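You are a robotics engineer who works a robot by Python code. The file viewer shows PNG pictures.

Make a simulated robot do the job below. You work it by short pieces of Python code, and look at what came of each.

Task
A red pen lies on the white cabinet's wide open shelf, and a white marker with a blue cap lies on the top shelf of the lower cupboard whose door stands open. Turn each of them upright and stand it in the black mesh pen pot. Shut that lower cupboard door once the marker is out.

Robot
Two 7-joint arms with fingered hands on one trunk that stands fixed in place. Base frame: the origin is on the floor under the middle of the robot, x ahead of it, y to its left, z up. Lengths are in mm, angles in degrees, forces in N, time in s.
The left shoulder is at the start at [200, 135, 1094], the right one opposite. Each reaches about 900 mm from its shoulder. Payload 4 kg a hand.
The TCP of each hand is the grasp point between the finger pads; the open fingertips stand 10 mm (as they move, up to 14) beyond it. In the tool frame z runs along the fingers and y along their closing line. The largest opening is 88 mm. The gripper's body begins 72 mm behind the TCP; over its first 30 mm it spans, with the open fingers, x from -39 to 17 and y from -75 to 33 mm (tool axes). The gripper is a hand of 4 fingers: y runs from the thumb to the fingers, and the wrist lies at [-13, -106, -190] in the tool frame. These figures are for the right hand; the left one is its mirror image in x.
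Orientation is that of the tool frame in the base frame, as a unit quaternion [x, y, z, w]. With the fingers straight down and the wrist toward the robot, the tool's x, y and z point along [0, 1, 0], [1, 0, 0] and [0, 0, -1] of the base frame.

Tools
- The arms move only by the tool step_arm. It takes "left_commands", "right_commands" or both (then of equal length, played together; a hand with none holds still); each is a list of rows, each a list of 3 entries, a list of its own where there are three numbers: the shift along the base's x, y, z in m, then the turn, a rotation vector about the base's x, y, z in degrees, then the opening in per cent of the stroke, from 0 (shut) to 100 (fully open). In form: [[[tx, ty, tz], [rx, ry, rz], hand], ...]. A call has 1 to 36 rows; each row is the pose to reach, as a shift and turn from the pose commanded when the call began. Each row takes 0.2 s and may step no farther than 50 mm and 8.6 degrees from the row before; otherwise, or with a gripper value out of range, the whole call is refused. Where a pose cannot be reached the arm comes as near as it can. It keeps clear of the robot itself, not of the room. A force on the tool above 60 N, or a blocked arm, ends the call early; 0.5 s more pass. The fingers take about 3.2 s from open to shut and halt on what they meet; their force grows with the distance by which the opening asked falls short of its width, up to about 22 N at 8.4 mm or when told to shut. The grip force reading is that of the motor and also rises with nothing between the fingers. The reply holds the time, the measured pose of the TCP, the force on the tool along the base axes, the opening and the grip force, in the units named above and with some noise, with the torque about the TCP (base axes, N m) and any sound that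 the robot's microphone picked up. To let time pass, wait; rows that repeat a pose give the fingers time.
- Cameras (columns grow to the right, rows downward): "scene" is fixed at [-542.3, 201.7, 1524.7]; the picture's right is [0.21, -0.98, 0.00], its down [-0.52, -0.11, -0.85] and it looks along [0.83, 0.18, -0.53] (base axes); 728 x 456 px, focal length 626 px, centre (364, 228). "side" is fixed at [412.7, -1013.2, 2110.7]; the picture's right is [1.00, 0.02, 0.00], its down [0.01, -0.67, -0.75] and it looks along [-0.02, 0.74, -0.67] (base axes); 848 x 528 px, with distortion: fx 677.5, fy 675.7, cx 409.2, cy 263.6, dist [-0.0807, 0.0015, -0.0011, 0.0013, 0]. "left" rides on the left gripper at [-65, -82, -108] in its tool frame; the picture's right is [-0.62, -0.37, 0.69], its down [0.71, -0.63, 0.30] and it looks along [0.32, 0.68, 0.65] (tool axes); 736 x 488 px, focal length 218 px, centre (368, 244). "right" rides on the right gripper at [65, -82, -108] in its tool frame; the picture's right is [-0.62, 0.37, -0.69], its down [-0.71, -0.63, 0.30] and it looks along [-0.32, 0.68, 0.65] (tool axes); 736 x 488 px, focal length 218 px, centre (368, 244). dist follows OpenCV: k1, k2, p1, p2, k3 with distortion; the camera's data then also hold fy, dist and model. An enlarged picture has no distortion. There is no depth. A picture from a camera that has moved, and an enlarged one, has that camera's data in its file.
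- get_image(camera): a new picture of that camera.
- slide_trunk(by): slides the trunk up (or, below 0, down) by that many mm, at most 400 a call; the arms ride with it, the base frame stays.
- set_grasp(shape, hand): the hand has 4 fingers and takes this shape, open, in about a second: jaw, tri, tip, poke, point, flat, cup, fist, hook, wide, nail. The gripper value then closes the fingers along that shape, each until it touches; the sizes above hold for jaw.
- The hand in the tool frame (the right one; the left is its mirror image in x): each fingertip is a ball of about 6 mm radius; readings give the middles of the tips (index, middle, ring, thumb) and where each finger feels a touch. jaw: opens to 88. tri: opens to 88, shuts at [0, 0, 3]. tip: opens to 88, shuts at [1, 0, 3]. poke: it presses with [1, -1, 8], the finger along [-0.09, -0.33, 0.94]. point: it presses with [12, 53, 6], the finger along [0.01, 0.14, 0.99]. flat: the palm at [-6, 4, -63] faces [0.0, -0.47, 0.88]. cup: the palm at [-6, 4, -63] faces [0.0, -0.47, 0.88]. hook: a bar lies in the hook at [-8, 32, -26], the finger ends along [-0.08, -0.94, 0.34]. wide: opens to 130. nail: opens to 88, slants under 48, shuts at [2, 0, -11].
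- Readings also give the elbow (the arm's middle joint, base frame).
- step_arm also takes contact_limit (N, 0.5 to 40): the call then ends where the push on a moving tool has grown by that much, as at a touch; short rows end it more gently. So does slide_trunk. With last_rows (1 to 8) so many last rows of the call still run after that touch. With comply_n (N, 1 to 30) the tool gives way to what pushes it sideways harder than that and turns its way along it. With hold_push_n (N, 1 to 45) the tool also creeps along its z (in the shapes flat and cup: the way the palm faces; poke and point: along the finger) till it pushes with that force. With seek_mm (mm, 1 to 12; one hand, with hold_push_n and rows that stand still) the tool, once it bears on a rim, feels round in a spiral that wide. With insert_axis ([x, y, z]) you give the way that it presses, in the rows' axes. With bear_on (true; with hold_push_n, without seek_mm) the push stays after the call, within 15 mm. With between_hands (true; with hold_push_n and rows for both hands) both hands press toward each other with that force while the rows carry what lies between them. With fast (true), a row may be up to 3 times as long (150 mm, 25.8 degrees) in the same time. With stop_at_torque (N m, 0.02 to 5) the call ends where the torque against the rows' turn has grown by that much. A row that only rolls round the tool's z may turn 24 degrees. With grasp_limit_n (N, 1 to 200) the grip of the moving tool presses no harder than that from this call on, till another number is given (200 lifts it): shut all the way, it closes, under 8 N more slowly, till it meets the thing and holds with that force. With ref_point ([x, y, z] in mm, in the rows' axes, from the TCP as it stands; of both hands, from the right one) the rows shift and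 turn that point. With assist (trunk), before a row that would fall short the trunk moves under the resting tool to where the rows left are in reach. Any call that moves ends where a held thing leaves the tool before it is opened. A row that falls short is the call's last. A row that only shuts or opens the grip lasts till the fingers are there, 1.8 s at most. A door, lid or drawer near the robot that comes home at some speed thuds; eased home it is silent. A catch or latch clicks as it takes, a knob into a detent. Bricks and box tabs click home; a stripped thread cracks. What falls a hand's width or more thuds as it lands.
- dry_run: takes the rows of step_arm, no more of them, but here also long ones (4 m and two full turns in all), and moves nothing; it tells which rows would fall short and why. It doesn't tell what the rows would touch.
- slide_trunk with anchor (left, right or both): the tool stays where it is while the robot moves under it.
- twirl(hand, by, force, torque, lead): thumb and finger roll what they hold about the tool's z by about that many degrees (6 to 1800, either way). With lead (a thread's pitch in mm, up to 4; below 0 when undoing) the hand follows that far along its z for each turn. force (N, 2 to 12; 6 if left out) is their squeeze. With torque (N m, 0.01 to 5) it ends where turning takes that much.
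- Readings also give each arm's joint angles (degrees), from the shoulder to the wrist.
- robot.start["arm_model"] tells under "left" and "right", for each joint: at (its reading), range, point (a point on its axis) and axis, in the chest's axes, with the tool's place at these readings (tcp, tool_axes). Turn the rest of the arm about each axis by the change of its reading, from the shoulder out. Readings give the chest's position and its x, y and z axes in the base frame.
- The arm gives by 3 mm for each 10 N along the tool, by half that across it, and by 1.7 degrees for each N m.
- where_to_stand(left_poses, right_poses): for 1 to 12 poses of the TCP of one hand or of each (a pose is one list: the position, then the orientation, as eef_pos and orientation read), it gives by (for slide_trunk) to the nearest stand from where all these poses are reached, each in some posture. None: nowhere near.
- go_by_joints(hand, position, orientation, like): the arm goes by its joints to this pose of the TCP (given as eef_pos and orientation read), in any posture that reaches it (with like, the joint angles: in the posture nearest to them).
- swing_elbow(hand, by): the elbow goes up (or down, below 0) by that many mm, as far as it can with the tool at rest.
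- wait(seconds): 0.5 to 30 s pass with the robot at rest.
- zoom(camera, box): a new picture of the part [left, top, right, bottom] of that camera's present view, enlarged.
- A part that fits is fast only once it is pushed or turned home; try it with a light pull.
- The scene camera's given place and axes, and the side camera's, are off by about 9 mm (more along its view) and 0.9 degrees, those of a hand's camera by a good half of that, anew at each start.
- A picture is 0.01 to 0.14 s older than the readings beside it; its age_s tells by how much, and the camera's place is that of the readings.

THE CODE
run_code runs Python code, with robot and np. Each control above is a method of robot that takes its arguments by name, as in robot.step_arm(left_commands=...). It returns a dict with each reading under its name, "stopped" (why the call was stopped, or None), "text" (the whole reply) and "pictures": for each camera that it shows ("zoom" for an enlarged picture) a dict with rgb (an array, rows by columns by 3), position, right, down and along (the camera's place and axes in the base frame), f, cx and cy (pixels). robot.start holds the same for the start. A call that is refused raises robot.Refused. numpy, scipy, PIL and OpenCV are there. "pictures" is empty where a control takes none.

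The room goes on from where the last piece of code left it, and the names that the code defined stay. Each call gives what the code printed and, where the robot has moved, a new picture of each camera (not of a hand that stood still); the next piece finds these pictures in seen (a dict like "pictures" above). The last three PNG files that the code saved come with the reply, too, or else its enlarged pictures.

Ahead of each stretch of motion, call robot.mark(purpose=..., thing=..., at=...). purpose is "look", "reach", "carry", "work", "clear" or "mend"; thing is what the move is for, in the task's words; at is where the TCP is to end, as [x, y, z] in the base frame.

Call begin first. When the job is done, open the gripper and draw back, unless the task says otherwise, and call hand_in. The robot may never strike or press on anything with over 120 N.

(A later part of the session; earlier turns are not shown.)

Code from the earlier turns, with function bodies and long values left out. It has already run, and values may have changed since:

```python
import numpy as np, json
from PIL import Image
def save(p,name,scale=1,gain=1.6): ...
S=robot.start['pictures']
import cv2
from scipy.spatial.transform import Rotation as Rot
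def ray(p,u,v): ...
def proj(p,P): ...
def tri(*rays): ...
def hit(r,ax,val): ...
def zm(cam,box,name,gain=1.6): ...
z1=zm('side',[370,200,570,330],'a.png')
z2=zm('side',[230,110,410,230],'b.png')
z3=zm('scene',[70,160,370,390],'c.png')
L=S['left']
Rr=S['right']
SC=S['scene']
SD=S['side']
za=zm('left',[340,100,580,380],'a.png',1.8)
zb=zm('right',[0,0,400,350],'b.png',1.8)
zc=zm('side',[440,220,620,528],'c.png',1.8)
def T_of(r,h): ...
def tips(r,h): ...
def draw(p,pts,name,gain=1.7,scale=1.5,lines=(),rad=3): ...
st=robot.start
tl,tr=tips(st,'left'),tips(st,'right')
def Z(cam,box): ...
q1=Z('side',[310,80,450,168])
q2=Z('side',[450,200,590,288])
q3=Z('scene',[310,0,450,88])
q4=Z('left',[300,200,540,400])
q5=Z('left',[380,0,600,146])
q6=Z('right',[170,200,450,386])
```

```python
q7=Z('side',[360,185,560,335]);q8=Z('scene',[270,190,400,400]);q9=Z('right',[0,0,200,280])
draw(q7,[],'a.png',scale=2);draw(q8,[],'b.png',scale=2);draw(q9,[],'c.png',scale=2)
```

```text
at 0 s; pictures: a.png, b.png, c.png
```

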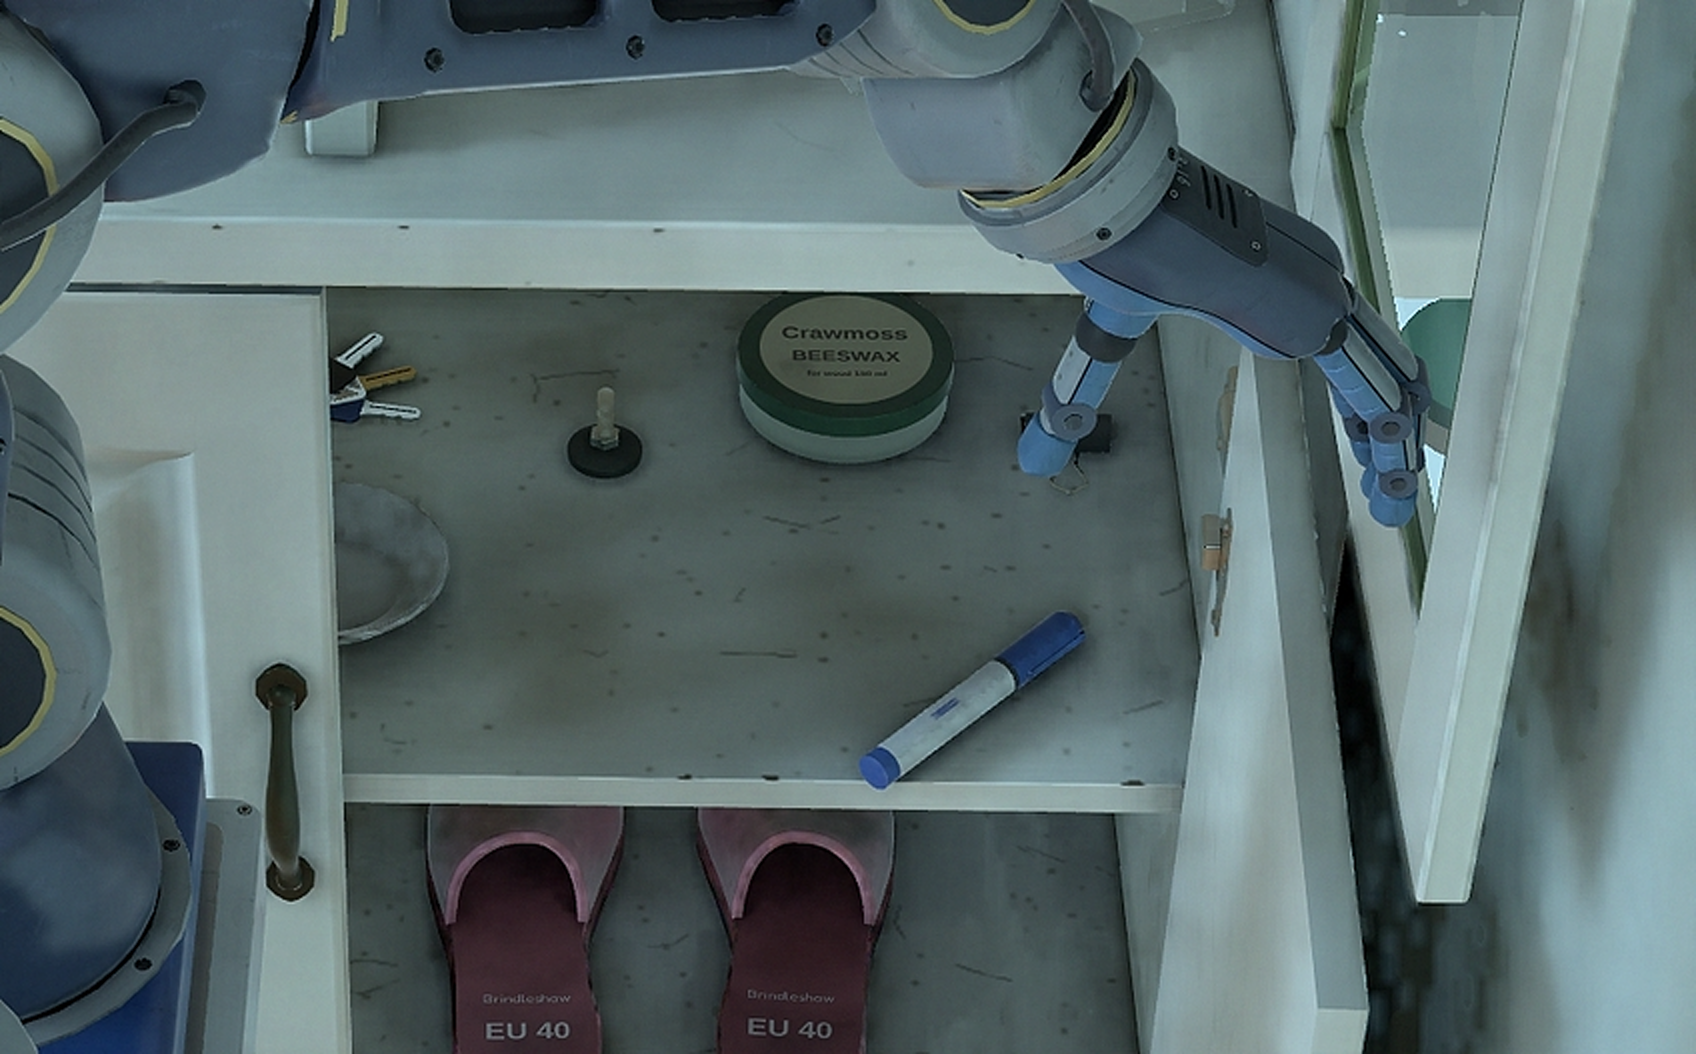

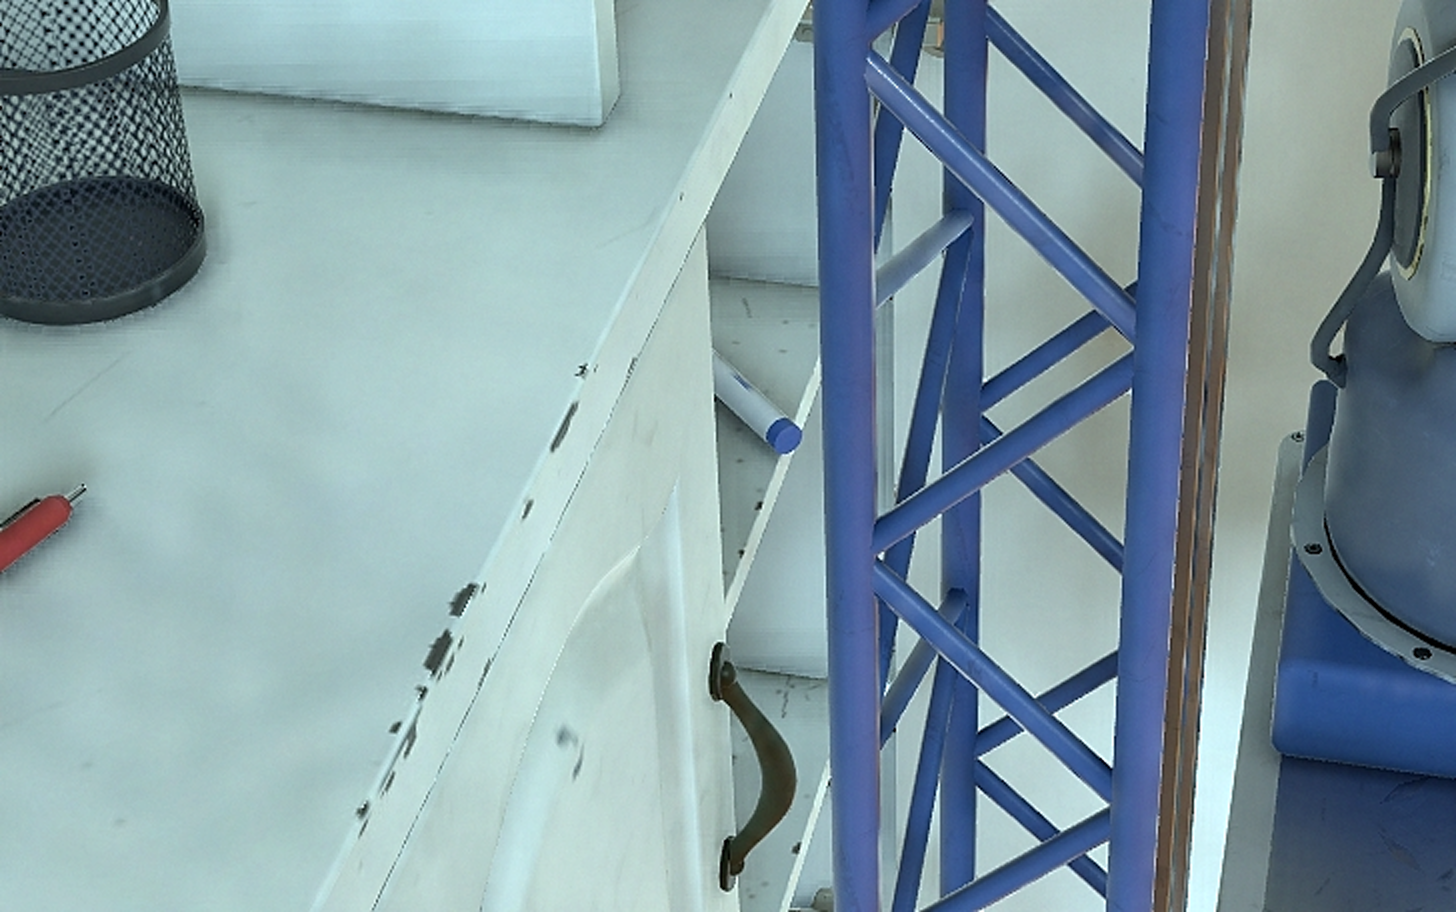

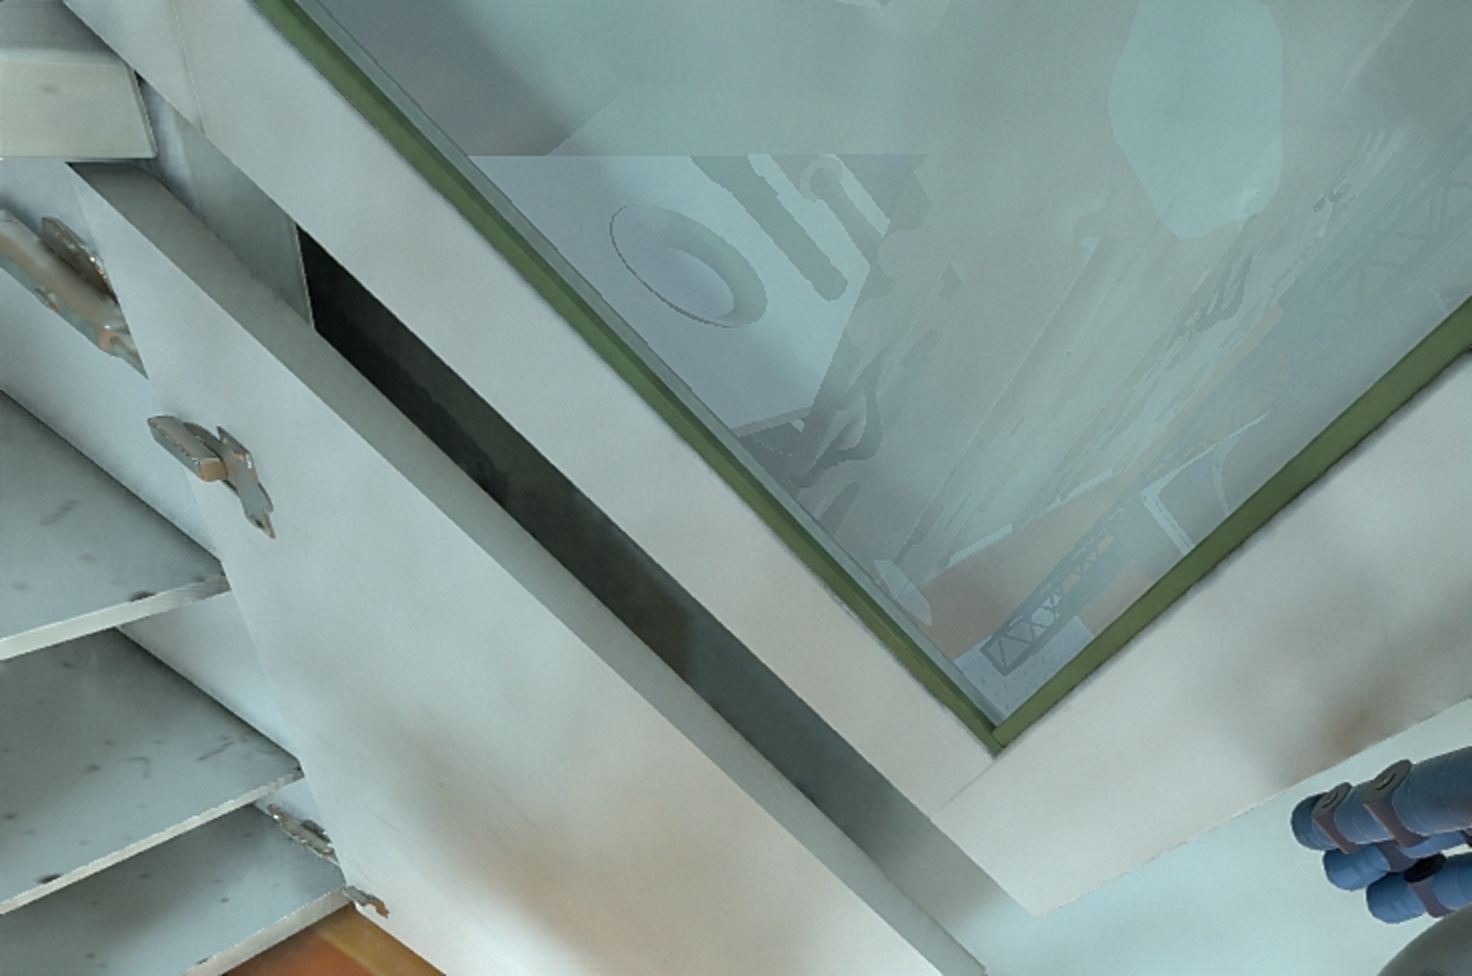

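```python
from scipy.optimize import least_squares
for nm,ps in dict(side=[SD,z1,z2,zc,q1,q2,q7],scene=[SC,z3,q3,q8],left=[L,za,q4,q5],right=[Rr,zb,q6,q9]).items():
    for p in ps: p['cam']=nm
CAL={c:np.zeros(6) for c in ['side','scene','left','right']}
def cor(p,cal=None):
    c=(cal or CAL)[p['cam']]
    M=np.array([p['right'],p['down'],p['along']],float).T
    M2=M@Rot.from_rotvec(np.radians(c[:3])).as_matrix()
    q=dict(p);q['position']=np.array(p['position'],float)+M@c[3:];q['right'],q['down'],q['along']=M2.T
    return q
def o(p,u,v,s=2,w=1): return (p,u/s,v/s,w)
OBS={
'div':[o(q4,790,855),o(q7,308,154),o(q8,601,127)],
'mend':[o(q4,838,456),o(q7,877,770),o(q8,786,438)],
'cA':[o(q4,913,561),o(q7,685,777),o(q8,742,552)],
'cB':[o(q4,877,514),o(q7,771,778),o(q8,759,506)],
'cC':[o(q4,752,345),o(q7,1132,783),o(q9,141,595)],
'k1':[o(q4,686,471),o(q7,658,231)],
'k2':[o(q4,818,686),o(q7,404,227)],
'k3':[o(q4,948,895),o(q7,217,227)],
'h1':[o(q4,1125,803),o(q7,281,687),o(q8,718,672)],
'h2':[o(q7,290,878),o(q8,728,864)],
'dti':[o(q5,688,835),o(q6,560,449),o(q7,1319,1008)],
'dto':[o(q5,660,822),o(q6,593,409),o(q7,1367,1009)],
'ubi':[o(q5,568,744),o(q6,674,331),o(q7,1418,902)],
'dbi':[o(q4,1338,218),o(q6,97,647),o(zc,364,510,1)],
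'scr':[o(q7,244,809),o(q8,1298,436),o(za,593,333,1)],
'pbr':[o(z2,214,309,1),o(z3,195,360,1)],
'pring':[o(z2,256,317,1),o(z3,234,331,1)],
'pot':[o(q1,306,610,1.5),o(z3,279,68,1)],
}
KN=[(tl[3],o(q1,435,590,1.5)),(tl[0],o(q1,817,604,1.5)),(tr[3],o(q2,350,450,1.5)),(tr[2],o(q2,795,514,1.5)),(tl[0],o(q3,766,292,1.5)),
(tr[0],o(q5,348,238)),(tr[1],o(q5,394,180)),(tr[2],o(q5,430,105)),(tr[3],o(q5,650,195)),
(tl[0],o(q4,425,175)),(tl[1],o(q4,378,236)),(tl[2],o(q4,312,283)),(tl[3],o(q4,705,810)),
(tr[0],o(q6,1090,190)),(tr[1],o(q6,1140,255)),(tr[2],o(q6,1205,303)),(tr[3],o(q6,800,815))]
def constraints(P):
    return [ (P['k1'][2]-P['k3'][2])/1.5,(P['k2'][2]-P['k3'][2])/1.5,(P['cA'][2]-P['cC'][2])/1,(P['cB'][2]-P['cC'][2])/1,
      *(P['h1'][:2]-P['h2'][:2])/1, *(P['dti'][:2]-P['dbi'][:2])/1.5,(P['pbr'][2]-P['div'][2]-5.5)/1.5,(P['pring'][2]-P['div'][2]-5.5)/1.5]
def BA():
    global CAL,PT
    names=list(OBS);cams=list(CAL)
    P0=[tri(*[ray(cor(p),u,v) for p,u,v,w in OBS[n]])[0] for n in names]
    def un(x): return {c:x[6*i:6*i+6] for i,c in enumerate(cams)},{n:x[24+3*i:27+3*i] for i,n in enumerate(names)}
    def res(x):
        cal,P=un(x);r=[];cache={}
        def C(p):
            if id(p) not in cache: cache[id(p)]=cor(p,cal)
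            return cache[id(p)]
        def e(X,ob,base):
            p,u,v,w=ob;q=C(p);dd=(X-q['position'])@q['along']
            return w*(proj(q,X)-[u,v])/p['f']*dd/np.hypot(base,dd*0.0008)
        for n in names:
            for ob in OBS[n]: r+=list(e(P[n],ob,0.6))
        for X,ob in KN: r+=list(e(X,ob,1.5))
        for c in cams:
            s=1 if c in('side','scene') else .55
            r+=list(cal[c][:3]/(0.55*s))+list(cal[c][3:]/(np.array([5,5,8])*s))
        r+=constraints(P)
        return np.array(r)
    s=least_squares(res,np.r_[np.concatenate([CAL[c] for c in cams]),np.ravel(P0)],loss='soft_l1')
    CAL,PT=un(s.x)
    print('cost',s.cost)
    for c in cams: print(c,CAL[c])
    for n in names: print(n,PT[n],tri(*[ray(cor(p),u,v) for p,u,v,w in OBS[n]])[1])
BA()
print([proj(cor(q8),PT[k])*2 for k in['k1','k2','k3']])
```

```text
cost 15.194700422222885
side [  0.56  -0.11   0.1    1.47  -1.31 -11.29]
scene [ 0.42 -0.33  0.49 -3.04 -4.79  2.11]
left [-0.09  0.19 -0.73  0.76 -0.58  2.95]
right [-0.18  0.17  0.04  1.2  -0.18 -2.4 ]
div [ 306.96  489.34 1001.59] [0.3, 0.2, 0.5]
mend [547.57 480.43 675.45] [0.8, 0.6, 0.3]
cA [464.47 484.25 666.97] [0.3, 0.2, 0.2]
cB [502.46 484.83 666.69] [0.4, 0.2, 0.3]
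cC [662.76 483.48 666.89] [1.1, 0.9, 0.6]
k1 [445.85 447.25 997.67] [0.2, 0.2]
k2 [346.18 447.61 997.61] [0.2, 0.2]
k3 [273.45 447.23 997.57] [0.1, 0.1]
h1 [290.84 448.07 749.94] [0.6, 0.7, 0.6]
h2 [290.88 448.01 637.02] [0.1, 0.1]
dti [665.07  71.08 961.16] [0.3, 0.1, 0.2]
dto [680.66  70.82 961.46] [1.3, 0.8, 0.5]
ubi [ 694.4    77.62 1006.09] [0.3, 0.8, 0.7]
dbi [665.8   71.08  46.72] [0.3, 0.6, 0.4]
scr [294.36 218.07 904.62] [0.2, 0.4, 0.3]
pbr [ -25.82  609.15 1006.73] [0.0, 0.0]
pring [   4.18  598.67 1006.92] [0.4, 0.4]
pot [ 186.4   641.19 1096.93] [0.3, 0.3]
[array([791.05, -21.4 ]), array([731.98,  95.63]), array([684.35, 193.46])]
at 0 s; pictures: none, as the robot has not moved
```

```python
OBS['k2'].append(o(q8,731,95));OBS['k3'].append(o(q8,682,197))
BA()
def R_(p,u,v,s=1): return ray(cor(p),u/s,v/s)
print('pen tip',hit(R_(z3,126,412),2,1006.5),'pen top',hit(R_(z3,299,283),2,1006.5),'red end',hit(R_(z3,290,289),2,1006.5),'grip end',hit(R_(z3,152,393),2,1006.5))
print('marker cap end',hit(R_(q7,1075,622,2),2,676),'cap start',hit(R_(q7,1005,674,2),2,676))
print('pot bottom',hit(R_(z3,299,176),2,1001), 'pot rim L/R',hit(R_(q1,180,615,1.5),2,1097),hit(R_(q1,432,608,1.5),2,1097))
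print('back corner',hit(R_(SC,111,200),2,1001))
print('upper shelf front',hit(R_(SD,63,64),1,490),hit(R_(SD,66,74),1,490),hit(R_(SD,375,62),1,490),hit(R_(SD,375,72),1,490))
print(' in scene',hit(R_(SC,0,101),1,490),hit(R_(SC,200,0),1,490),hit(R_(SC,0,49),1,490), 'back top',hit(R_(SC,76,64),0,307))
print('left divider',hit(R_(SD,108,204),2,1001))
print('divider right',hit(R_(q7,374,156,2),2,1001))
print('counter lower edge',hit(R_(q7,700,290,2),1,447))
print('shelf right corner',hit(R_(q4,732,315,2),2,667),hit(R_(q7,1160,330,2),2,667))
print('closed door edge',hit(R_(q7,322,294,2),1,450))
print('wall base',hit(R_(q6,628,872,2),2,80),hit(R_(q6,590,872,2),2,0),hit(R_(q6,320,685,2),2,0),hit(R_(za,654,112),2,0))
print('skirt top',tri(R_(q6,628,872,2),R_(za,654,89)))
print('dish',hit(R_(q7,448,565,2),2,680),'tin',hit(R_(q7,845,462,2),2,667),'foot',hit(R_(q7,604,455,2),2,667),'clip',hit(R_(q7,1070,490,2),2,667))
print('right shelf',hit(R_(SD,392,102),1,490),hit(R_(SD,392,111),1,490))
print('platform',hit(R_(SD,211,441),2,905),hit(R_(SD,365,447),2,905),hit(R_(SD,375,299),2,905))
print('handle of open door',hit(R_(zc,429,285),1,100))
q10=Z('side',[60,0,420,300]);q10['cam']='side';draw(q10,[],'a.png',scale=2)
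q11=Z('side',[60,230,420,528]);q11['cam']='side';draw(q11,[],'b.png',scale=2)
```

```text
cost 15.637256619542779
side [  0.55  -0.11   0.11   1.41  -1.47 -11.29]
scene [ 0.38 -0.36  0.5  -2.42 -5.5   2.48]
left [-0.09  0.2  -0.73  0.71 -0.52  2.87]
right [-0.18  0.17  0.04  1.2  -0.19 -2.37]
div [ 306.88  489.32 1001.68] [0.5, 0.2, 0.6]
mend [547.63 480.59 675.1 ] [0.8, 0.6, 0.3]
cA [464.48 484.39 666.68] [0.4, 0.2, 0.2]
cB [502.48 484.97 666.39] [0.4, 0.2, 0.3]
cC [662.83 483.61 666.6 ] [1.2, 1.0, 0.6]
k1 [446.13 447.66 996.94] [0.2, 0.2]
k2 [346.26 447.88 997.28] [0.2, 0.2, 0.1]
k3 [273.38 447.83 996.63] [0.2, 0.3, 0.3]
h1 [290.77 448.11 749.92] [0.5, 0.7, 0.6]
h2 [290.83 448.04 636.91] [0.1, 0.1]
dti [665.08  71.06 961.09] [0.3, 0.1, 0.2]
dto [680.68  70.79 961.37] [1.2, 0.8, 0.5]
ubi [ 694.44   77.6  1006.01] [0.3, 0.8, 0.7]
dbi [665.79  71.07  46.31] [0.3, 0.6, 0.4]
scr [294.28 218.09 904.63] [0.2, 0.4, 0.2]
pbr [ -25.63  608.95 1006.87] [0.1, 0.1]
pring [   4.36  598.47 1007.05] [0.4, 0.4]
pot [ 186.51  640.98 1097.  ] [0.3, 0.3]
pen tip [ -75.03  626.11 1006.5 ] pen top [  58.69  579.5  1006.5 ] red end [  51.53  582.58 1006.5 ] grip end [ -57.37  619.66 1006.5 ]
marker cap end [642.35 579.09 676.  ] cap start [608.41 543.65 676.  ]
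pot bottom [ 188.09  642.29 1001.  ] pot rim L/R [ 146.08  638.1  1097.  ] [ 226.84  643.68 1097.  ]
back corner [ 306.18  842.55 1001.  ]
upper shelf front [-466.37  490.   1429.56] [-467.25  490.   1402.98] [ 299.5   490.   1428.18] [ 298.65  490.   1402.59]
 in scene [-236.77  490.   1400.67] [  40.42  490.   1401.59] [-224.38  490.   1427.87] back top [ 307.    844.02 1241.03]
left divider [-477.87  494.54 1001.  ]
divider right [ 333.02  489.67 1001.  ]
counter lower edge [462.53 447.   968.82]
shelf right corner [696.01 482.81 667.  ] [700.91 804.11 667.  ]
closed door edge [313.27 450.   962.42]
wall base [ 747.81 -434.51   80.  ] [ 742.88 -434.42    0.  ] [740.6  -95.41   0.  ] [ 738.39 -426.76    0.  ]
skirt top (array([ 741.73, -420.15,  112.29]), [0.7, 0.7])
dish [356.23 608.65 680.  ] tin [542.54 700.75 667.  ] foot [427.87 703.9  667.  ] clip [648.09 682.12 667.  ]
right shelf [ 337.89  490.   1323.06] [ 337.44  490.   1298.2 ]
platform [ -25.79 -215.98  905.  ] [ 301.72 -221.12  905.  ] [297.04 222.67 905.  ]
handle of open door [716.58 100.   700.07]
at 0 s; pictures: a.png, b.png
```

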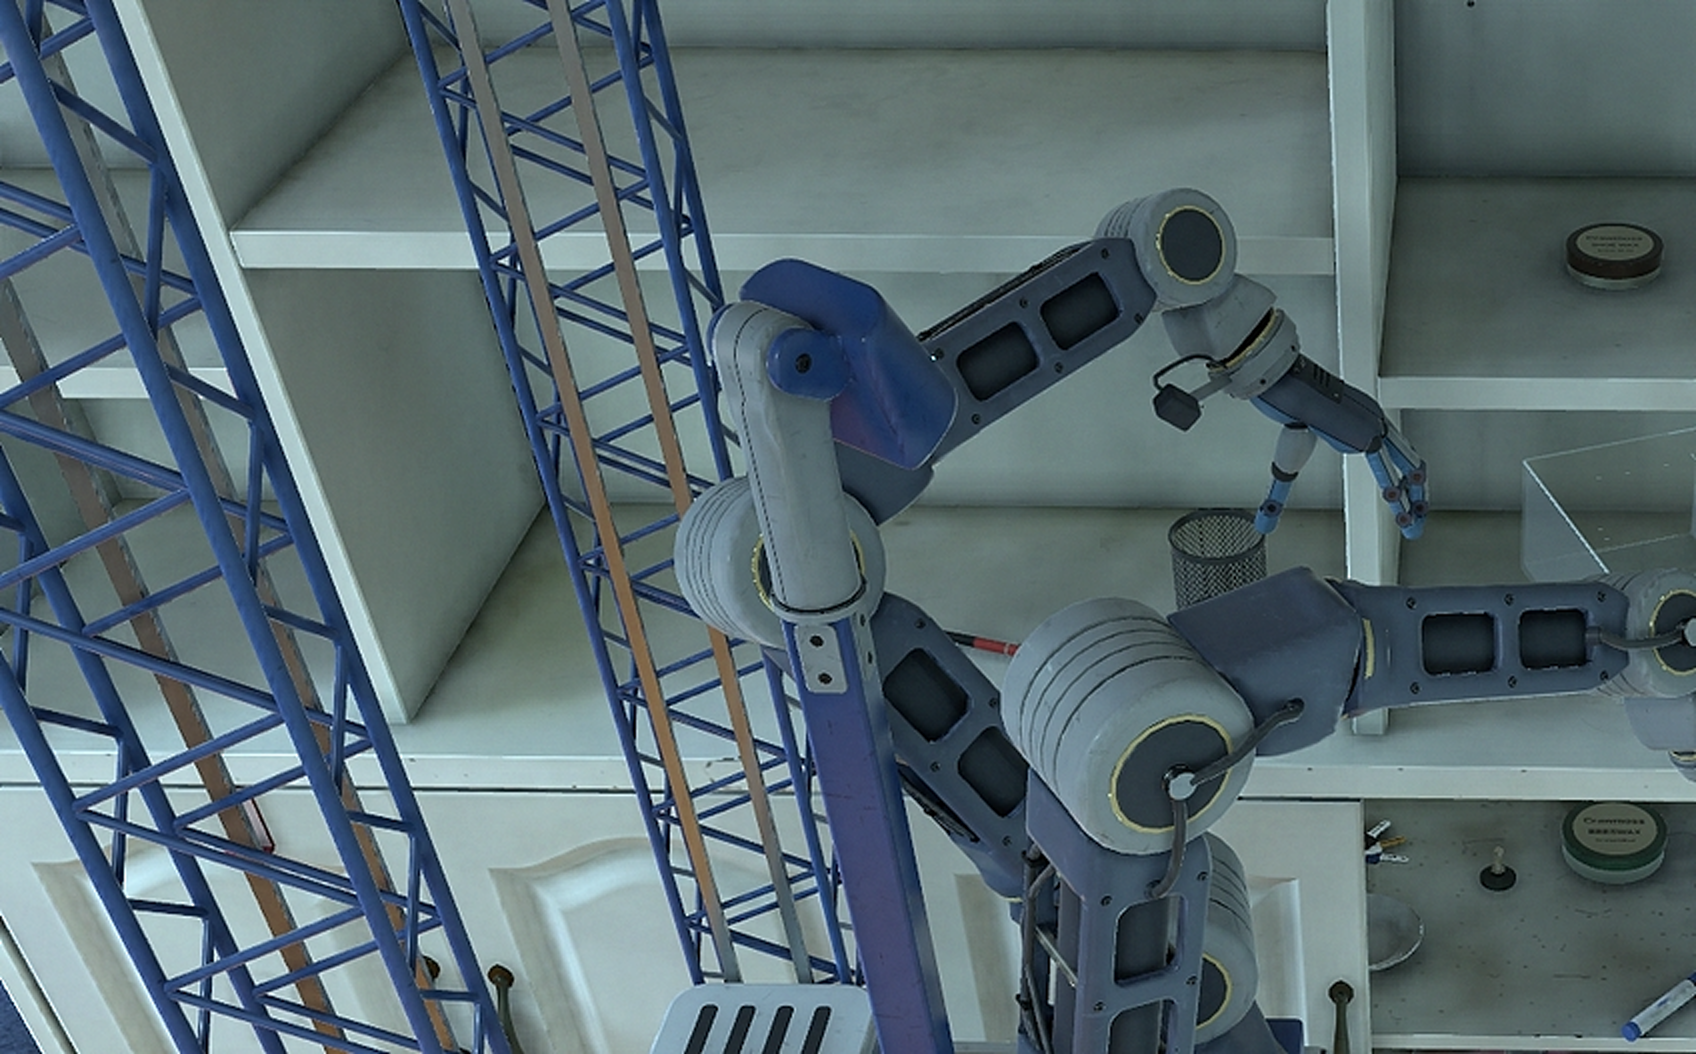

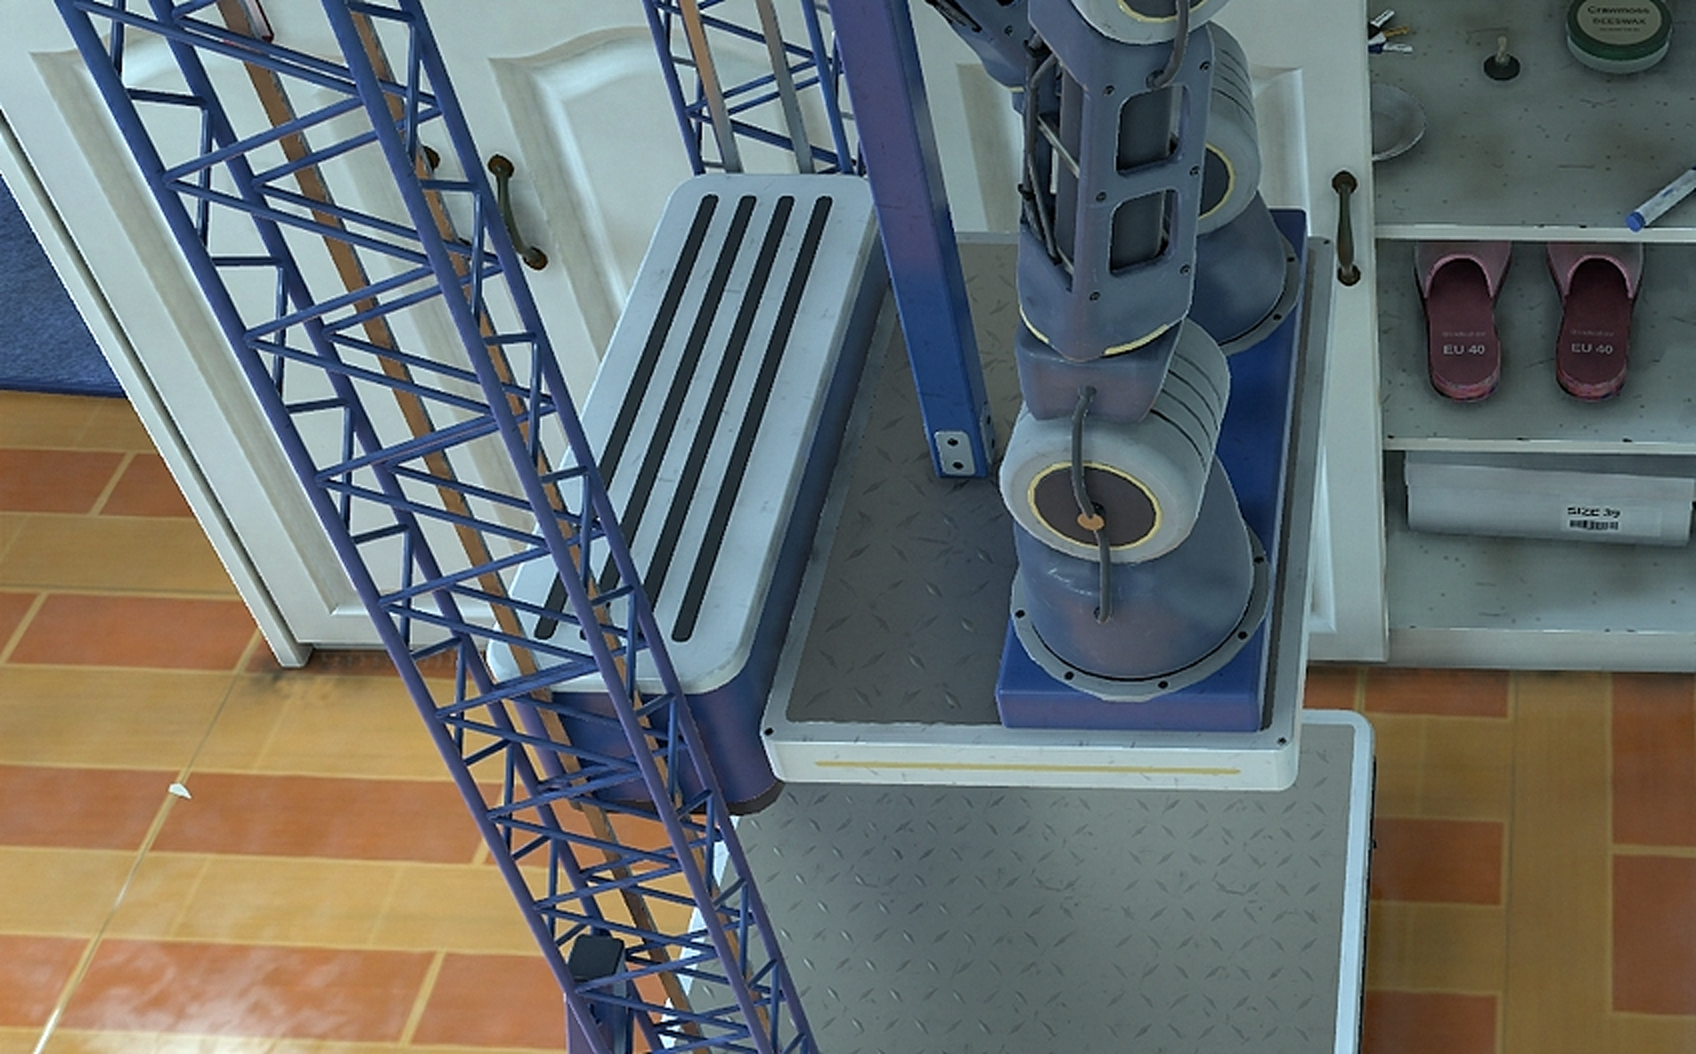

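```python
AM=robot.start['arm_model']
def rotm(a,t):
    K=np.array([[0,-a[2],a[1]],[a[2],0,-a[0]],[-a[1],a[0],0]]);return np.eye(3)+np.sin(t)*K+(1-np.cos(t))*K@K
MD={}
for h in AM:
    m=AM[h];ax=np.array(m['axis'],float);ax/=np.linalg.norm(ax,axis=1)[:,None]
    MD[h]=dict(at=np.array(m['at']),rg=np.array(m['range']),pt=np.array(m['point'],float),ax=ax,tcp=np.array(m['tcp'],float),R=Rot.from_matrix(np.array(m['tool_axes']).T).as_matrix())
def fk(h,q,chest):
    m=MD[h];R=np.eye(3);t=np.array(chest,float);P=[];A=[]
    for i in range(7):
        P.append(R@m['pt'][i]+t);A.append(R@m['ax'][i])
        Ri=rotm(m['ax'][i],np.radians(q[i]-m['at'][i]))
        t=t+R@(m['pt'][i]-Ri@m['pt'][i]);R=R@Ri
    return R@m['tcp']+t,R@m['R'],np.array(P),np.array(A)
def ik(h,q,chest,p,R,n=30):
    q=np.array(q,float);rg=MD[h]['rg']
    for it in range(n):
        p0,R0,P,A=fk(h,q,chest)
        e=np.r_[(p-p0)/1000,Rot.from_matrix(R@R0.T).as_rotvec()*.3]
        if np.linalg.norm(e)<2e-4: break
        J=np.r_[np.cross(A,(p0-P)/1000).T,A.T*.3]
        dq=np.degrees(J.T@np.linalg.solve(J@J.T+1e-4*np.eye(6),e))
        lock=((q>=rg[:,1]-2)&(dq>0))|((q<=rg[:,0]+2)&(dq<0))
        if lock.any():
            J[:,lock]=0;dq=np.degrees(J.T@np.linalg.solve(J@J.T+1e-4*np.eye(6),e))
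        dq*=min(1,10/np.abs(dq).max())
        q=np.clip(q+dq,rg[:,0]+2,rg[:,1]-2)
    return q,np.linalg.norm(e)*1000
BOX={'counter':([-1000,446,969],[716,850,1001]),'back':([-1000,843,0],[716,900,2300]),'divider':([307,489,1001],[333,850,2300]),
'upshelf':([-475,490,1401],[307,850,1428]),'rshelf':([333,490,1298],[700,850,1323]),'clearbox':([420,495,1001],[695,800,1160]),
'doors':([-1000,450,40],[314,850,969]),'handle':([277,413,622],[305,450,765]),'shelf':([314,483,649],[698,850,667]),
'sidewall':([696,450,0],[720,850,2300]),'door':([665,70,46],[695,450,961]),'hinge':([655,400,810],[696,540,900]),'updoor':([694,77,1006],[716,470,2300]),'wall':([748,-2000,0],[900,900,2500]),
'dish':([250,550,667],[360,670,690]),'tin':([495,698,667],[590,795,705]),'foot':([410,685,667],[446,722,705]),
'mast':([-200,225,0],[-50,325,2300])}
POT=np.array([187,641.3,1097.])
def spheres(h,q,chest,op=30):
    p,R,P,A=fk(h,q,chest);out=[]
    for s in np.linspace(.3,.85,4): out.append(('upper',P[1]+(P[3]-P[1])*s,58))
    out.append(('elbow',P[3],78))
    for s,r in zip(np.linspace(.2,.9,7),[62,55,50,48,46,45,45]): out.append(('fore',P[3]+(P[5]-P[3])*s,r))
    out.append(('wrist',P[5],50))
    sx=np.array([1 if h=='right' else -1,1,1])
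    for n,c,r in [('flange',[-13,-85,-162],42),('flange',[-13,-60,-128],38),('cam',[68,-88,-114],24),('palm',[-10,-25,-95],30),('palm',[-10,8,-70],30),('thumb',[5,-28,-55],18),('fing',[-10,10+op/4,-38],28)]:
        out.append((n,p+R@(sx*c),r))
    return out
def clear(h,q,chest,op=30,skip=(),k=3):
    res={}
    for n,c,r in spheres(h,q,chest,op):
        for b,(lo,hi) in BOX.items():
            if b in skip: continue
            d=np.linalg.norm(np.maximum(np.maximum(lo-c,c-hi),0))-r
            res[(n,b)]=min(res.get((n,b),1e9),d)
        if 'pot' not in skip:
            d=np.hypot(max(np.linalg.norm(c[:2]-POT[:2])-41,0),max(c[2]-POT[2],1001-c[2],0))-r
            res[(n,'pot')]=min(res.get((n,'pot'),1e9),d)
    return [(int(d),a+'/'+b) for (a,b),d in sorted(res.items(),key=lambda x:x[1])[:k]]
def frame(y,z):
    z=np.array(z,float);z/=np.linalg.norm(z);y=np.array(y,float);y=y-z*(y@z);y/=np.linalg.norm(y);return np.array([np.cross(y,z),y,z]).T
def slerp(R0,R1,s): return Rot.from_rotvec(Rot.from_matrix(R1@R0.T).as_rotvec()*s).as_matrix()@R0
def sim(h,q,chest,poses,every=3,**kw):
    for i,ps in enumerate(poses):
        q,e=ik(h,q,chest,ps[0],ps[1])
        if i%every==0 or i==len(poses)-1 or e>1: print(i,ps[0].round(),q.round(),'e%.0f'%e,'elb',fk(h,q,chest)[2][3].round(),clear(h,q,chest,**kw))
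    return q
print('door hinge end',hit(R_(q9,67,162,2),2,961),hit(R_(q9,140,163,2),2,961),hit(R_(q4,527,176,2),2,961))
print('mast',tri(R_(SC,356,228),R_(SD,156,140)),hit(R_(q11,690,170,2),2,1000),hit(R_(q11,850,170,2),2,1000))
q12=Z('scene',[85,295,205,375]);q12['cam']='scene';draw(q12,[],'a.png',scale=2)
q13=Z('scene',[110,172,260,272]);q13['cam']='scene';draw(q13,[],'b.png',scale=2)
```

```text
door hinge end [680.24 449.69 961.  ] [696.02 449.18 961.  ] [680.1  450.07 961.  ]
mast (array([-196.49,  290.61, 1321.9 ]), [10.0, 10.0]) [-158.71  185.73 1000.  ] [ -43.47  187.79 1000.  ]
at 0 s; pictures: a.png, b.png
```

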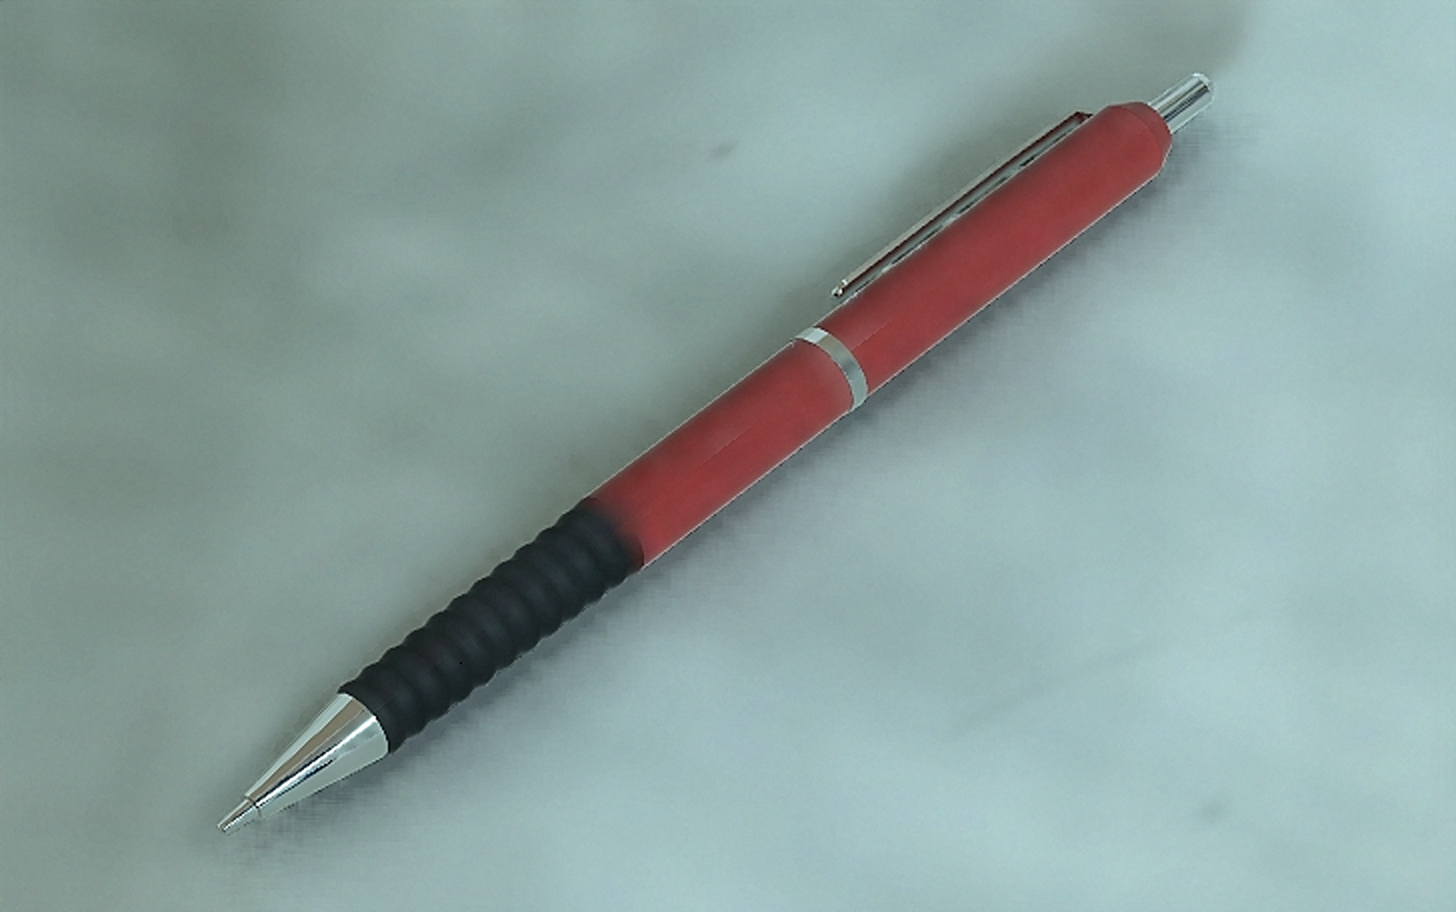

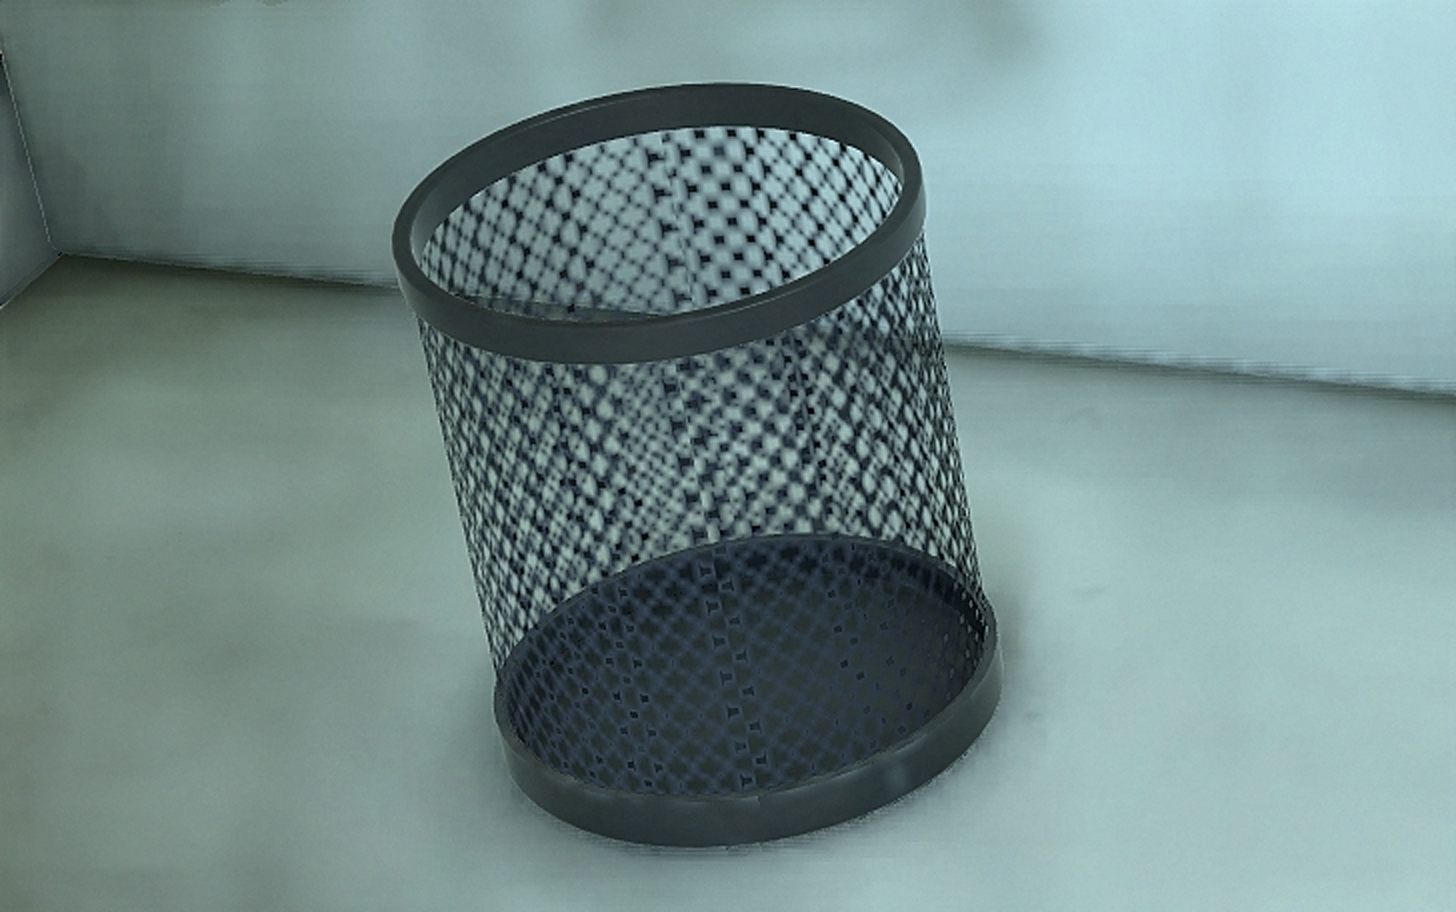

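```python
def circ(c,r,n=36): return [np.array(c)+[r*np.cos(t),r*np.sin(t),0] for t in np.linspace(0,2*np.pi,n,endpoint=False)]
draw(cor(q13),circ(POT,40.5)+circ([187,641.3,1001.5],40.5),'a.png',scale=2)
ptip=hit(R_(q12,222,830,2),2,1007);ptop=hit(R_(q12,1203,86,2),2,1007);print(ptip,ptop,np.linalg.norm(ptop-ptip))
pdir=(ptop-ptip)/np.linalg.norm(ptop-ptip)
Rpen=frame([-pdir[1],pdir[0],0],[0,0,-1]);gpen=ptip+pdir*108
print(Rpen,gpen)
from scipy.interpolate import CubicSpline, PchipInterpolator
from scipy.spatial.transform import RotationSpline
def path(keys,dp=35,da=7,ease=True):
    """smooth path through key poses; returns poses without the first"""
    P=np.array([k[0] for k in keys],float);Rs=Rot.from_matrix([k[1] for k in keys])
    seg=[max(np.linalg.norm(P[i+1]-P[i])/dp,np.degrees((Rs[i+1]*Rs[i].inv()).magnitude())/da,1e-3) for i in range(len(P)-1)]
    t=np.r_[0,np.cumsum(seg)]
    fp=PchipInterpolator(t,P);fr=RotationSpline(t,Rs)
    tt=np.linspace(0,t[-1],400);pp=fp(tt);rr=fr(tt)
    s=np.r_[0,np.cumsum(np.maximum(np.linalg.norm(np.diff(pp,axis=0),axis=1)/dp,np.degrees((rr[1:]*rr[:-1].inv()).magnitude())/da))]
    n=int(np.ceil(s[-1]+(1.8 if ease else 0)));w=np.ones(n)
    if ease:
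        w=np.minimum(1,np.minimum(np.arange(n)*.35+.4,np.arange(n)[::-1]*.35+.35))
    u=np.interp(np.cumsum(w)/w.sum()*s[-1],s,tt)
    return [(fp(x),fr(x).as_matrix()) for x in u]
def horiz(psi,xup):
    z=np.array([np.cos(np.radians(psi)),np.sin(np.radians(psi)),0]);x=np.array([0,0,1. if xup else -1]);return np.array([x,np.cross(z,x),z]).T
chest=np.array(st['chest position']);qL=np.array(st['left_joint angles'])
p0,R0=T_of(st,'left')
print('to pen');q=sim('left',qL,chest,path([(p0,R0),([110,470,1170],slerp(R0,Rpen,.65)),(gpen+[0,0,55],Rpen),(gpen,Rpen)]))
for psi in (0,25):
    print('to pot',psi);Rp=horiz(psi,False)
    q2_=sim('left',q,chest,path([(gpen,Rpen),(gpen+[0,0,50],Rpen),([110,625,1200],slerp(Rpen,Rp,.65)),([187,641,1230],Rp),([187,641,1140],Rp)]))
```

```text
[ -75.32  624.95 1007.  ] [  58.38  580.06 1007.  ] 141.03936328568167
[[-0.95  0.32  0.  ]
 [ 0.32  0.95  0.  ]
 [ 0.    0.   -1.  ]] [  27.06  590.58 1007.  ]
to pen
0 [ 301.  344. 1287.] [ 12. -39. -38. 112.   3.  73. -47.] e0 elb [  -6.  117. 1390.] [(39, 'elbow/mast'), (42, 'fore/mast'), (71, 'upper/mast')]
3 [ 224.  383. 1250.] [ 20. -43. -45. 116.  -3.  69. -46.] e0 elb [ -22.   82. 1374.] [(35, 'fore/mast'), (67, 'elbow/mast'), (76, 'flange/upshelf')]
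6 [ 150.  434. 1203.] [ 24. -42. -58. 118.  -9.  60. -45.] e0 elb [ -19.   72. 1374.] [(15, 'fore/mast'), (56, 'wrist/upshelf'), (58, 'flange/upshelf')]
9 [  88.  496. 1151.] [ 19. -36. -76. 117. -12.  45. -41.] e0 elb [  -6.  101. 1388.] [(0, 'fore/mast'), (43, 'wrist/upshelf'), (53, 'elbow/mast')]
12 [  40.  569. 1102.] [   1.  -34. -100.  111.  -15.   34.  -34.] e0 elb [  -7.  170. 1388.] [(-20, 'fore/mast'), (-8, 'elbow/mast'), (37, 'upper/mast')]
15 [  27.  591. 1019.] [ -11.  -38. -116.  114.  -21.   21.  -30.] e0 elb [ -24.  214. 1366.] [(-49, 'elbow/mast'), (-35, 'fore/mast'), (5, 'upper/mast')]
16 [  27.  591. 1007.] [ -12.  -39. -118.  114.  -22.   19.  -30.] e0 elb [ -27.  218. 1362.] [(-54, 'elbow/mast'), (-37, 'fore/mast'), (1, 'upper/mast')]
to pot 0
0 [  27.  591. 1021.] [ -11.  -38. -116.  113.  -21.   21.  -30.] e0 elb [ -24.  213. 1367.] [(-49, 'elbow/mast'), (-34, 'fore/mast'), (6, 'upper/mast')]
3 [  37.  595. 1111.] [  -5.  -37. -104.  104.  -12.   37.  -29.] e0 elb [ -19.  191. 1376.] [(-33, 'fore/mast'), (-31, 'elbow/mast'), (18, 'upper/mast')]
6 [  66.  609. 1160.] [  -7.  -43. -101.   95.   -2.   47.  -23.] e0 elb [ -44.  200. 1353.] [(-58, 'fore/mast'), (-52, 'elbow/mast'), (-2, 'upper/mast')]
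9 [  95.  620. 1189.] [ -8. -49. -99.  93.   8.  48. -16.] e0 elb [ -68.  209. 1324.] [(-62, 'elbow/mast'), (-62, 'fore/mast'), (-23, 'upper/mast')]
12 [ 127.  629. 1209.] [ -8. -56. -95.  97.  18.  43. -11.] e0 elb [ -93.  215. 1289.] [(-67, 'elbow/mast'), (-62, 'fore/mast'), (-35, 'upper/mast')]
15 [ 183.  640. 1229.] [-11. -66. -89. 106.  30.  28. -10.] e0 elb [-117.  233. 1238.] [(-78, 'elbow/mast'), (-62, 'fore/mast'), (-51, 'upper/mast')]
18 [ 187.  641. 1152.] [-12. -77. -93. 110.  27.  23. -18.] e0 elb [-136.  244. 1170.] [(-78, 'elbow/mast'), (-62, 'fore/mast'), (-58, 'upper/mast')]
19 [ 187.  641. 1140.] [-12. -79. -93. 110.  27.  23. -19.] e0 elb [-138.  245. 1161.] [(-78, 'elbow/mast'), (-62, 'fore/mast'), (-58, 'upper/mast')]
to pot 25
0 [  27.  591. 1020.] [ -11.  -38. -116.  113.  -21.   21.  -30.] e0 elb [ -24.  213. 1366.] [(-49, 'elbow/mast'), (-34, 'fore/mast'), (6, 'upper/mast')]
3 [  36.  595. 1110.] [  -4.  -36. -104.  106.  -12.   34.  -29.] e0 elb [ -16.  185. 1379.] [(-30, 'fore/mast'), (-25, 'elbow/mast'), (23, 'upper/mast')]
6 [  64.  608. 1158.] [ -1. -40. -98. 103.  -1.  36. -22.] e0 elb [ -36.  177. 1364.] [(-49, 'fore/mast'), (-27, 'elbow/mast'), (15, 'upper/mast')]
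9 [  91.  619. 1185.] [  1. -46. -94. 105.   9.  30. -15.] e0 elb [ -61.  169. 1342.] [(-62, 'fore/mast'), (-22, 'elbow/mast'), (9, 'upper/mast')]
12 [ 117.  627. 1204.] [  2. -54. -89. 112.  18.  18. -11.] e0 elb [ -91.  164. 1306.] [(-62, 'fore/mast'), (-16, 'elbow/mast'), (7, 'upper/mast')]
15 [ 165.  637. 1223.] [ -2. -66. -81. 121.  25.  -4.  -8.] e0 elb [-126.  185. 1242.] [(-62, 'fore/mast'), (-38, 'elbow/mast'), (-10, 'upper/mast')]
18 [ 187.  641. 1175.] [ -8. -82. -82. 128.  14. -19.  -3.] e0 elb [-148.  219. 1148.] [(-72, 'elbow/mast'), (-62, 'fore/mast'), (-39, 'upper/mast')]
20 [ 187.  641. 1140.] [ -8. -82. -88. 129.  -4. -19.  12.] e0 elb [-148.  220. 1144.] [(-72, 'elbow/mast'), (-62, 'fore/mast'), (-40, 'upper/mast')]
at 0 s; pictures: a.png
```

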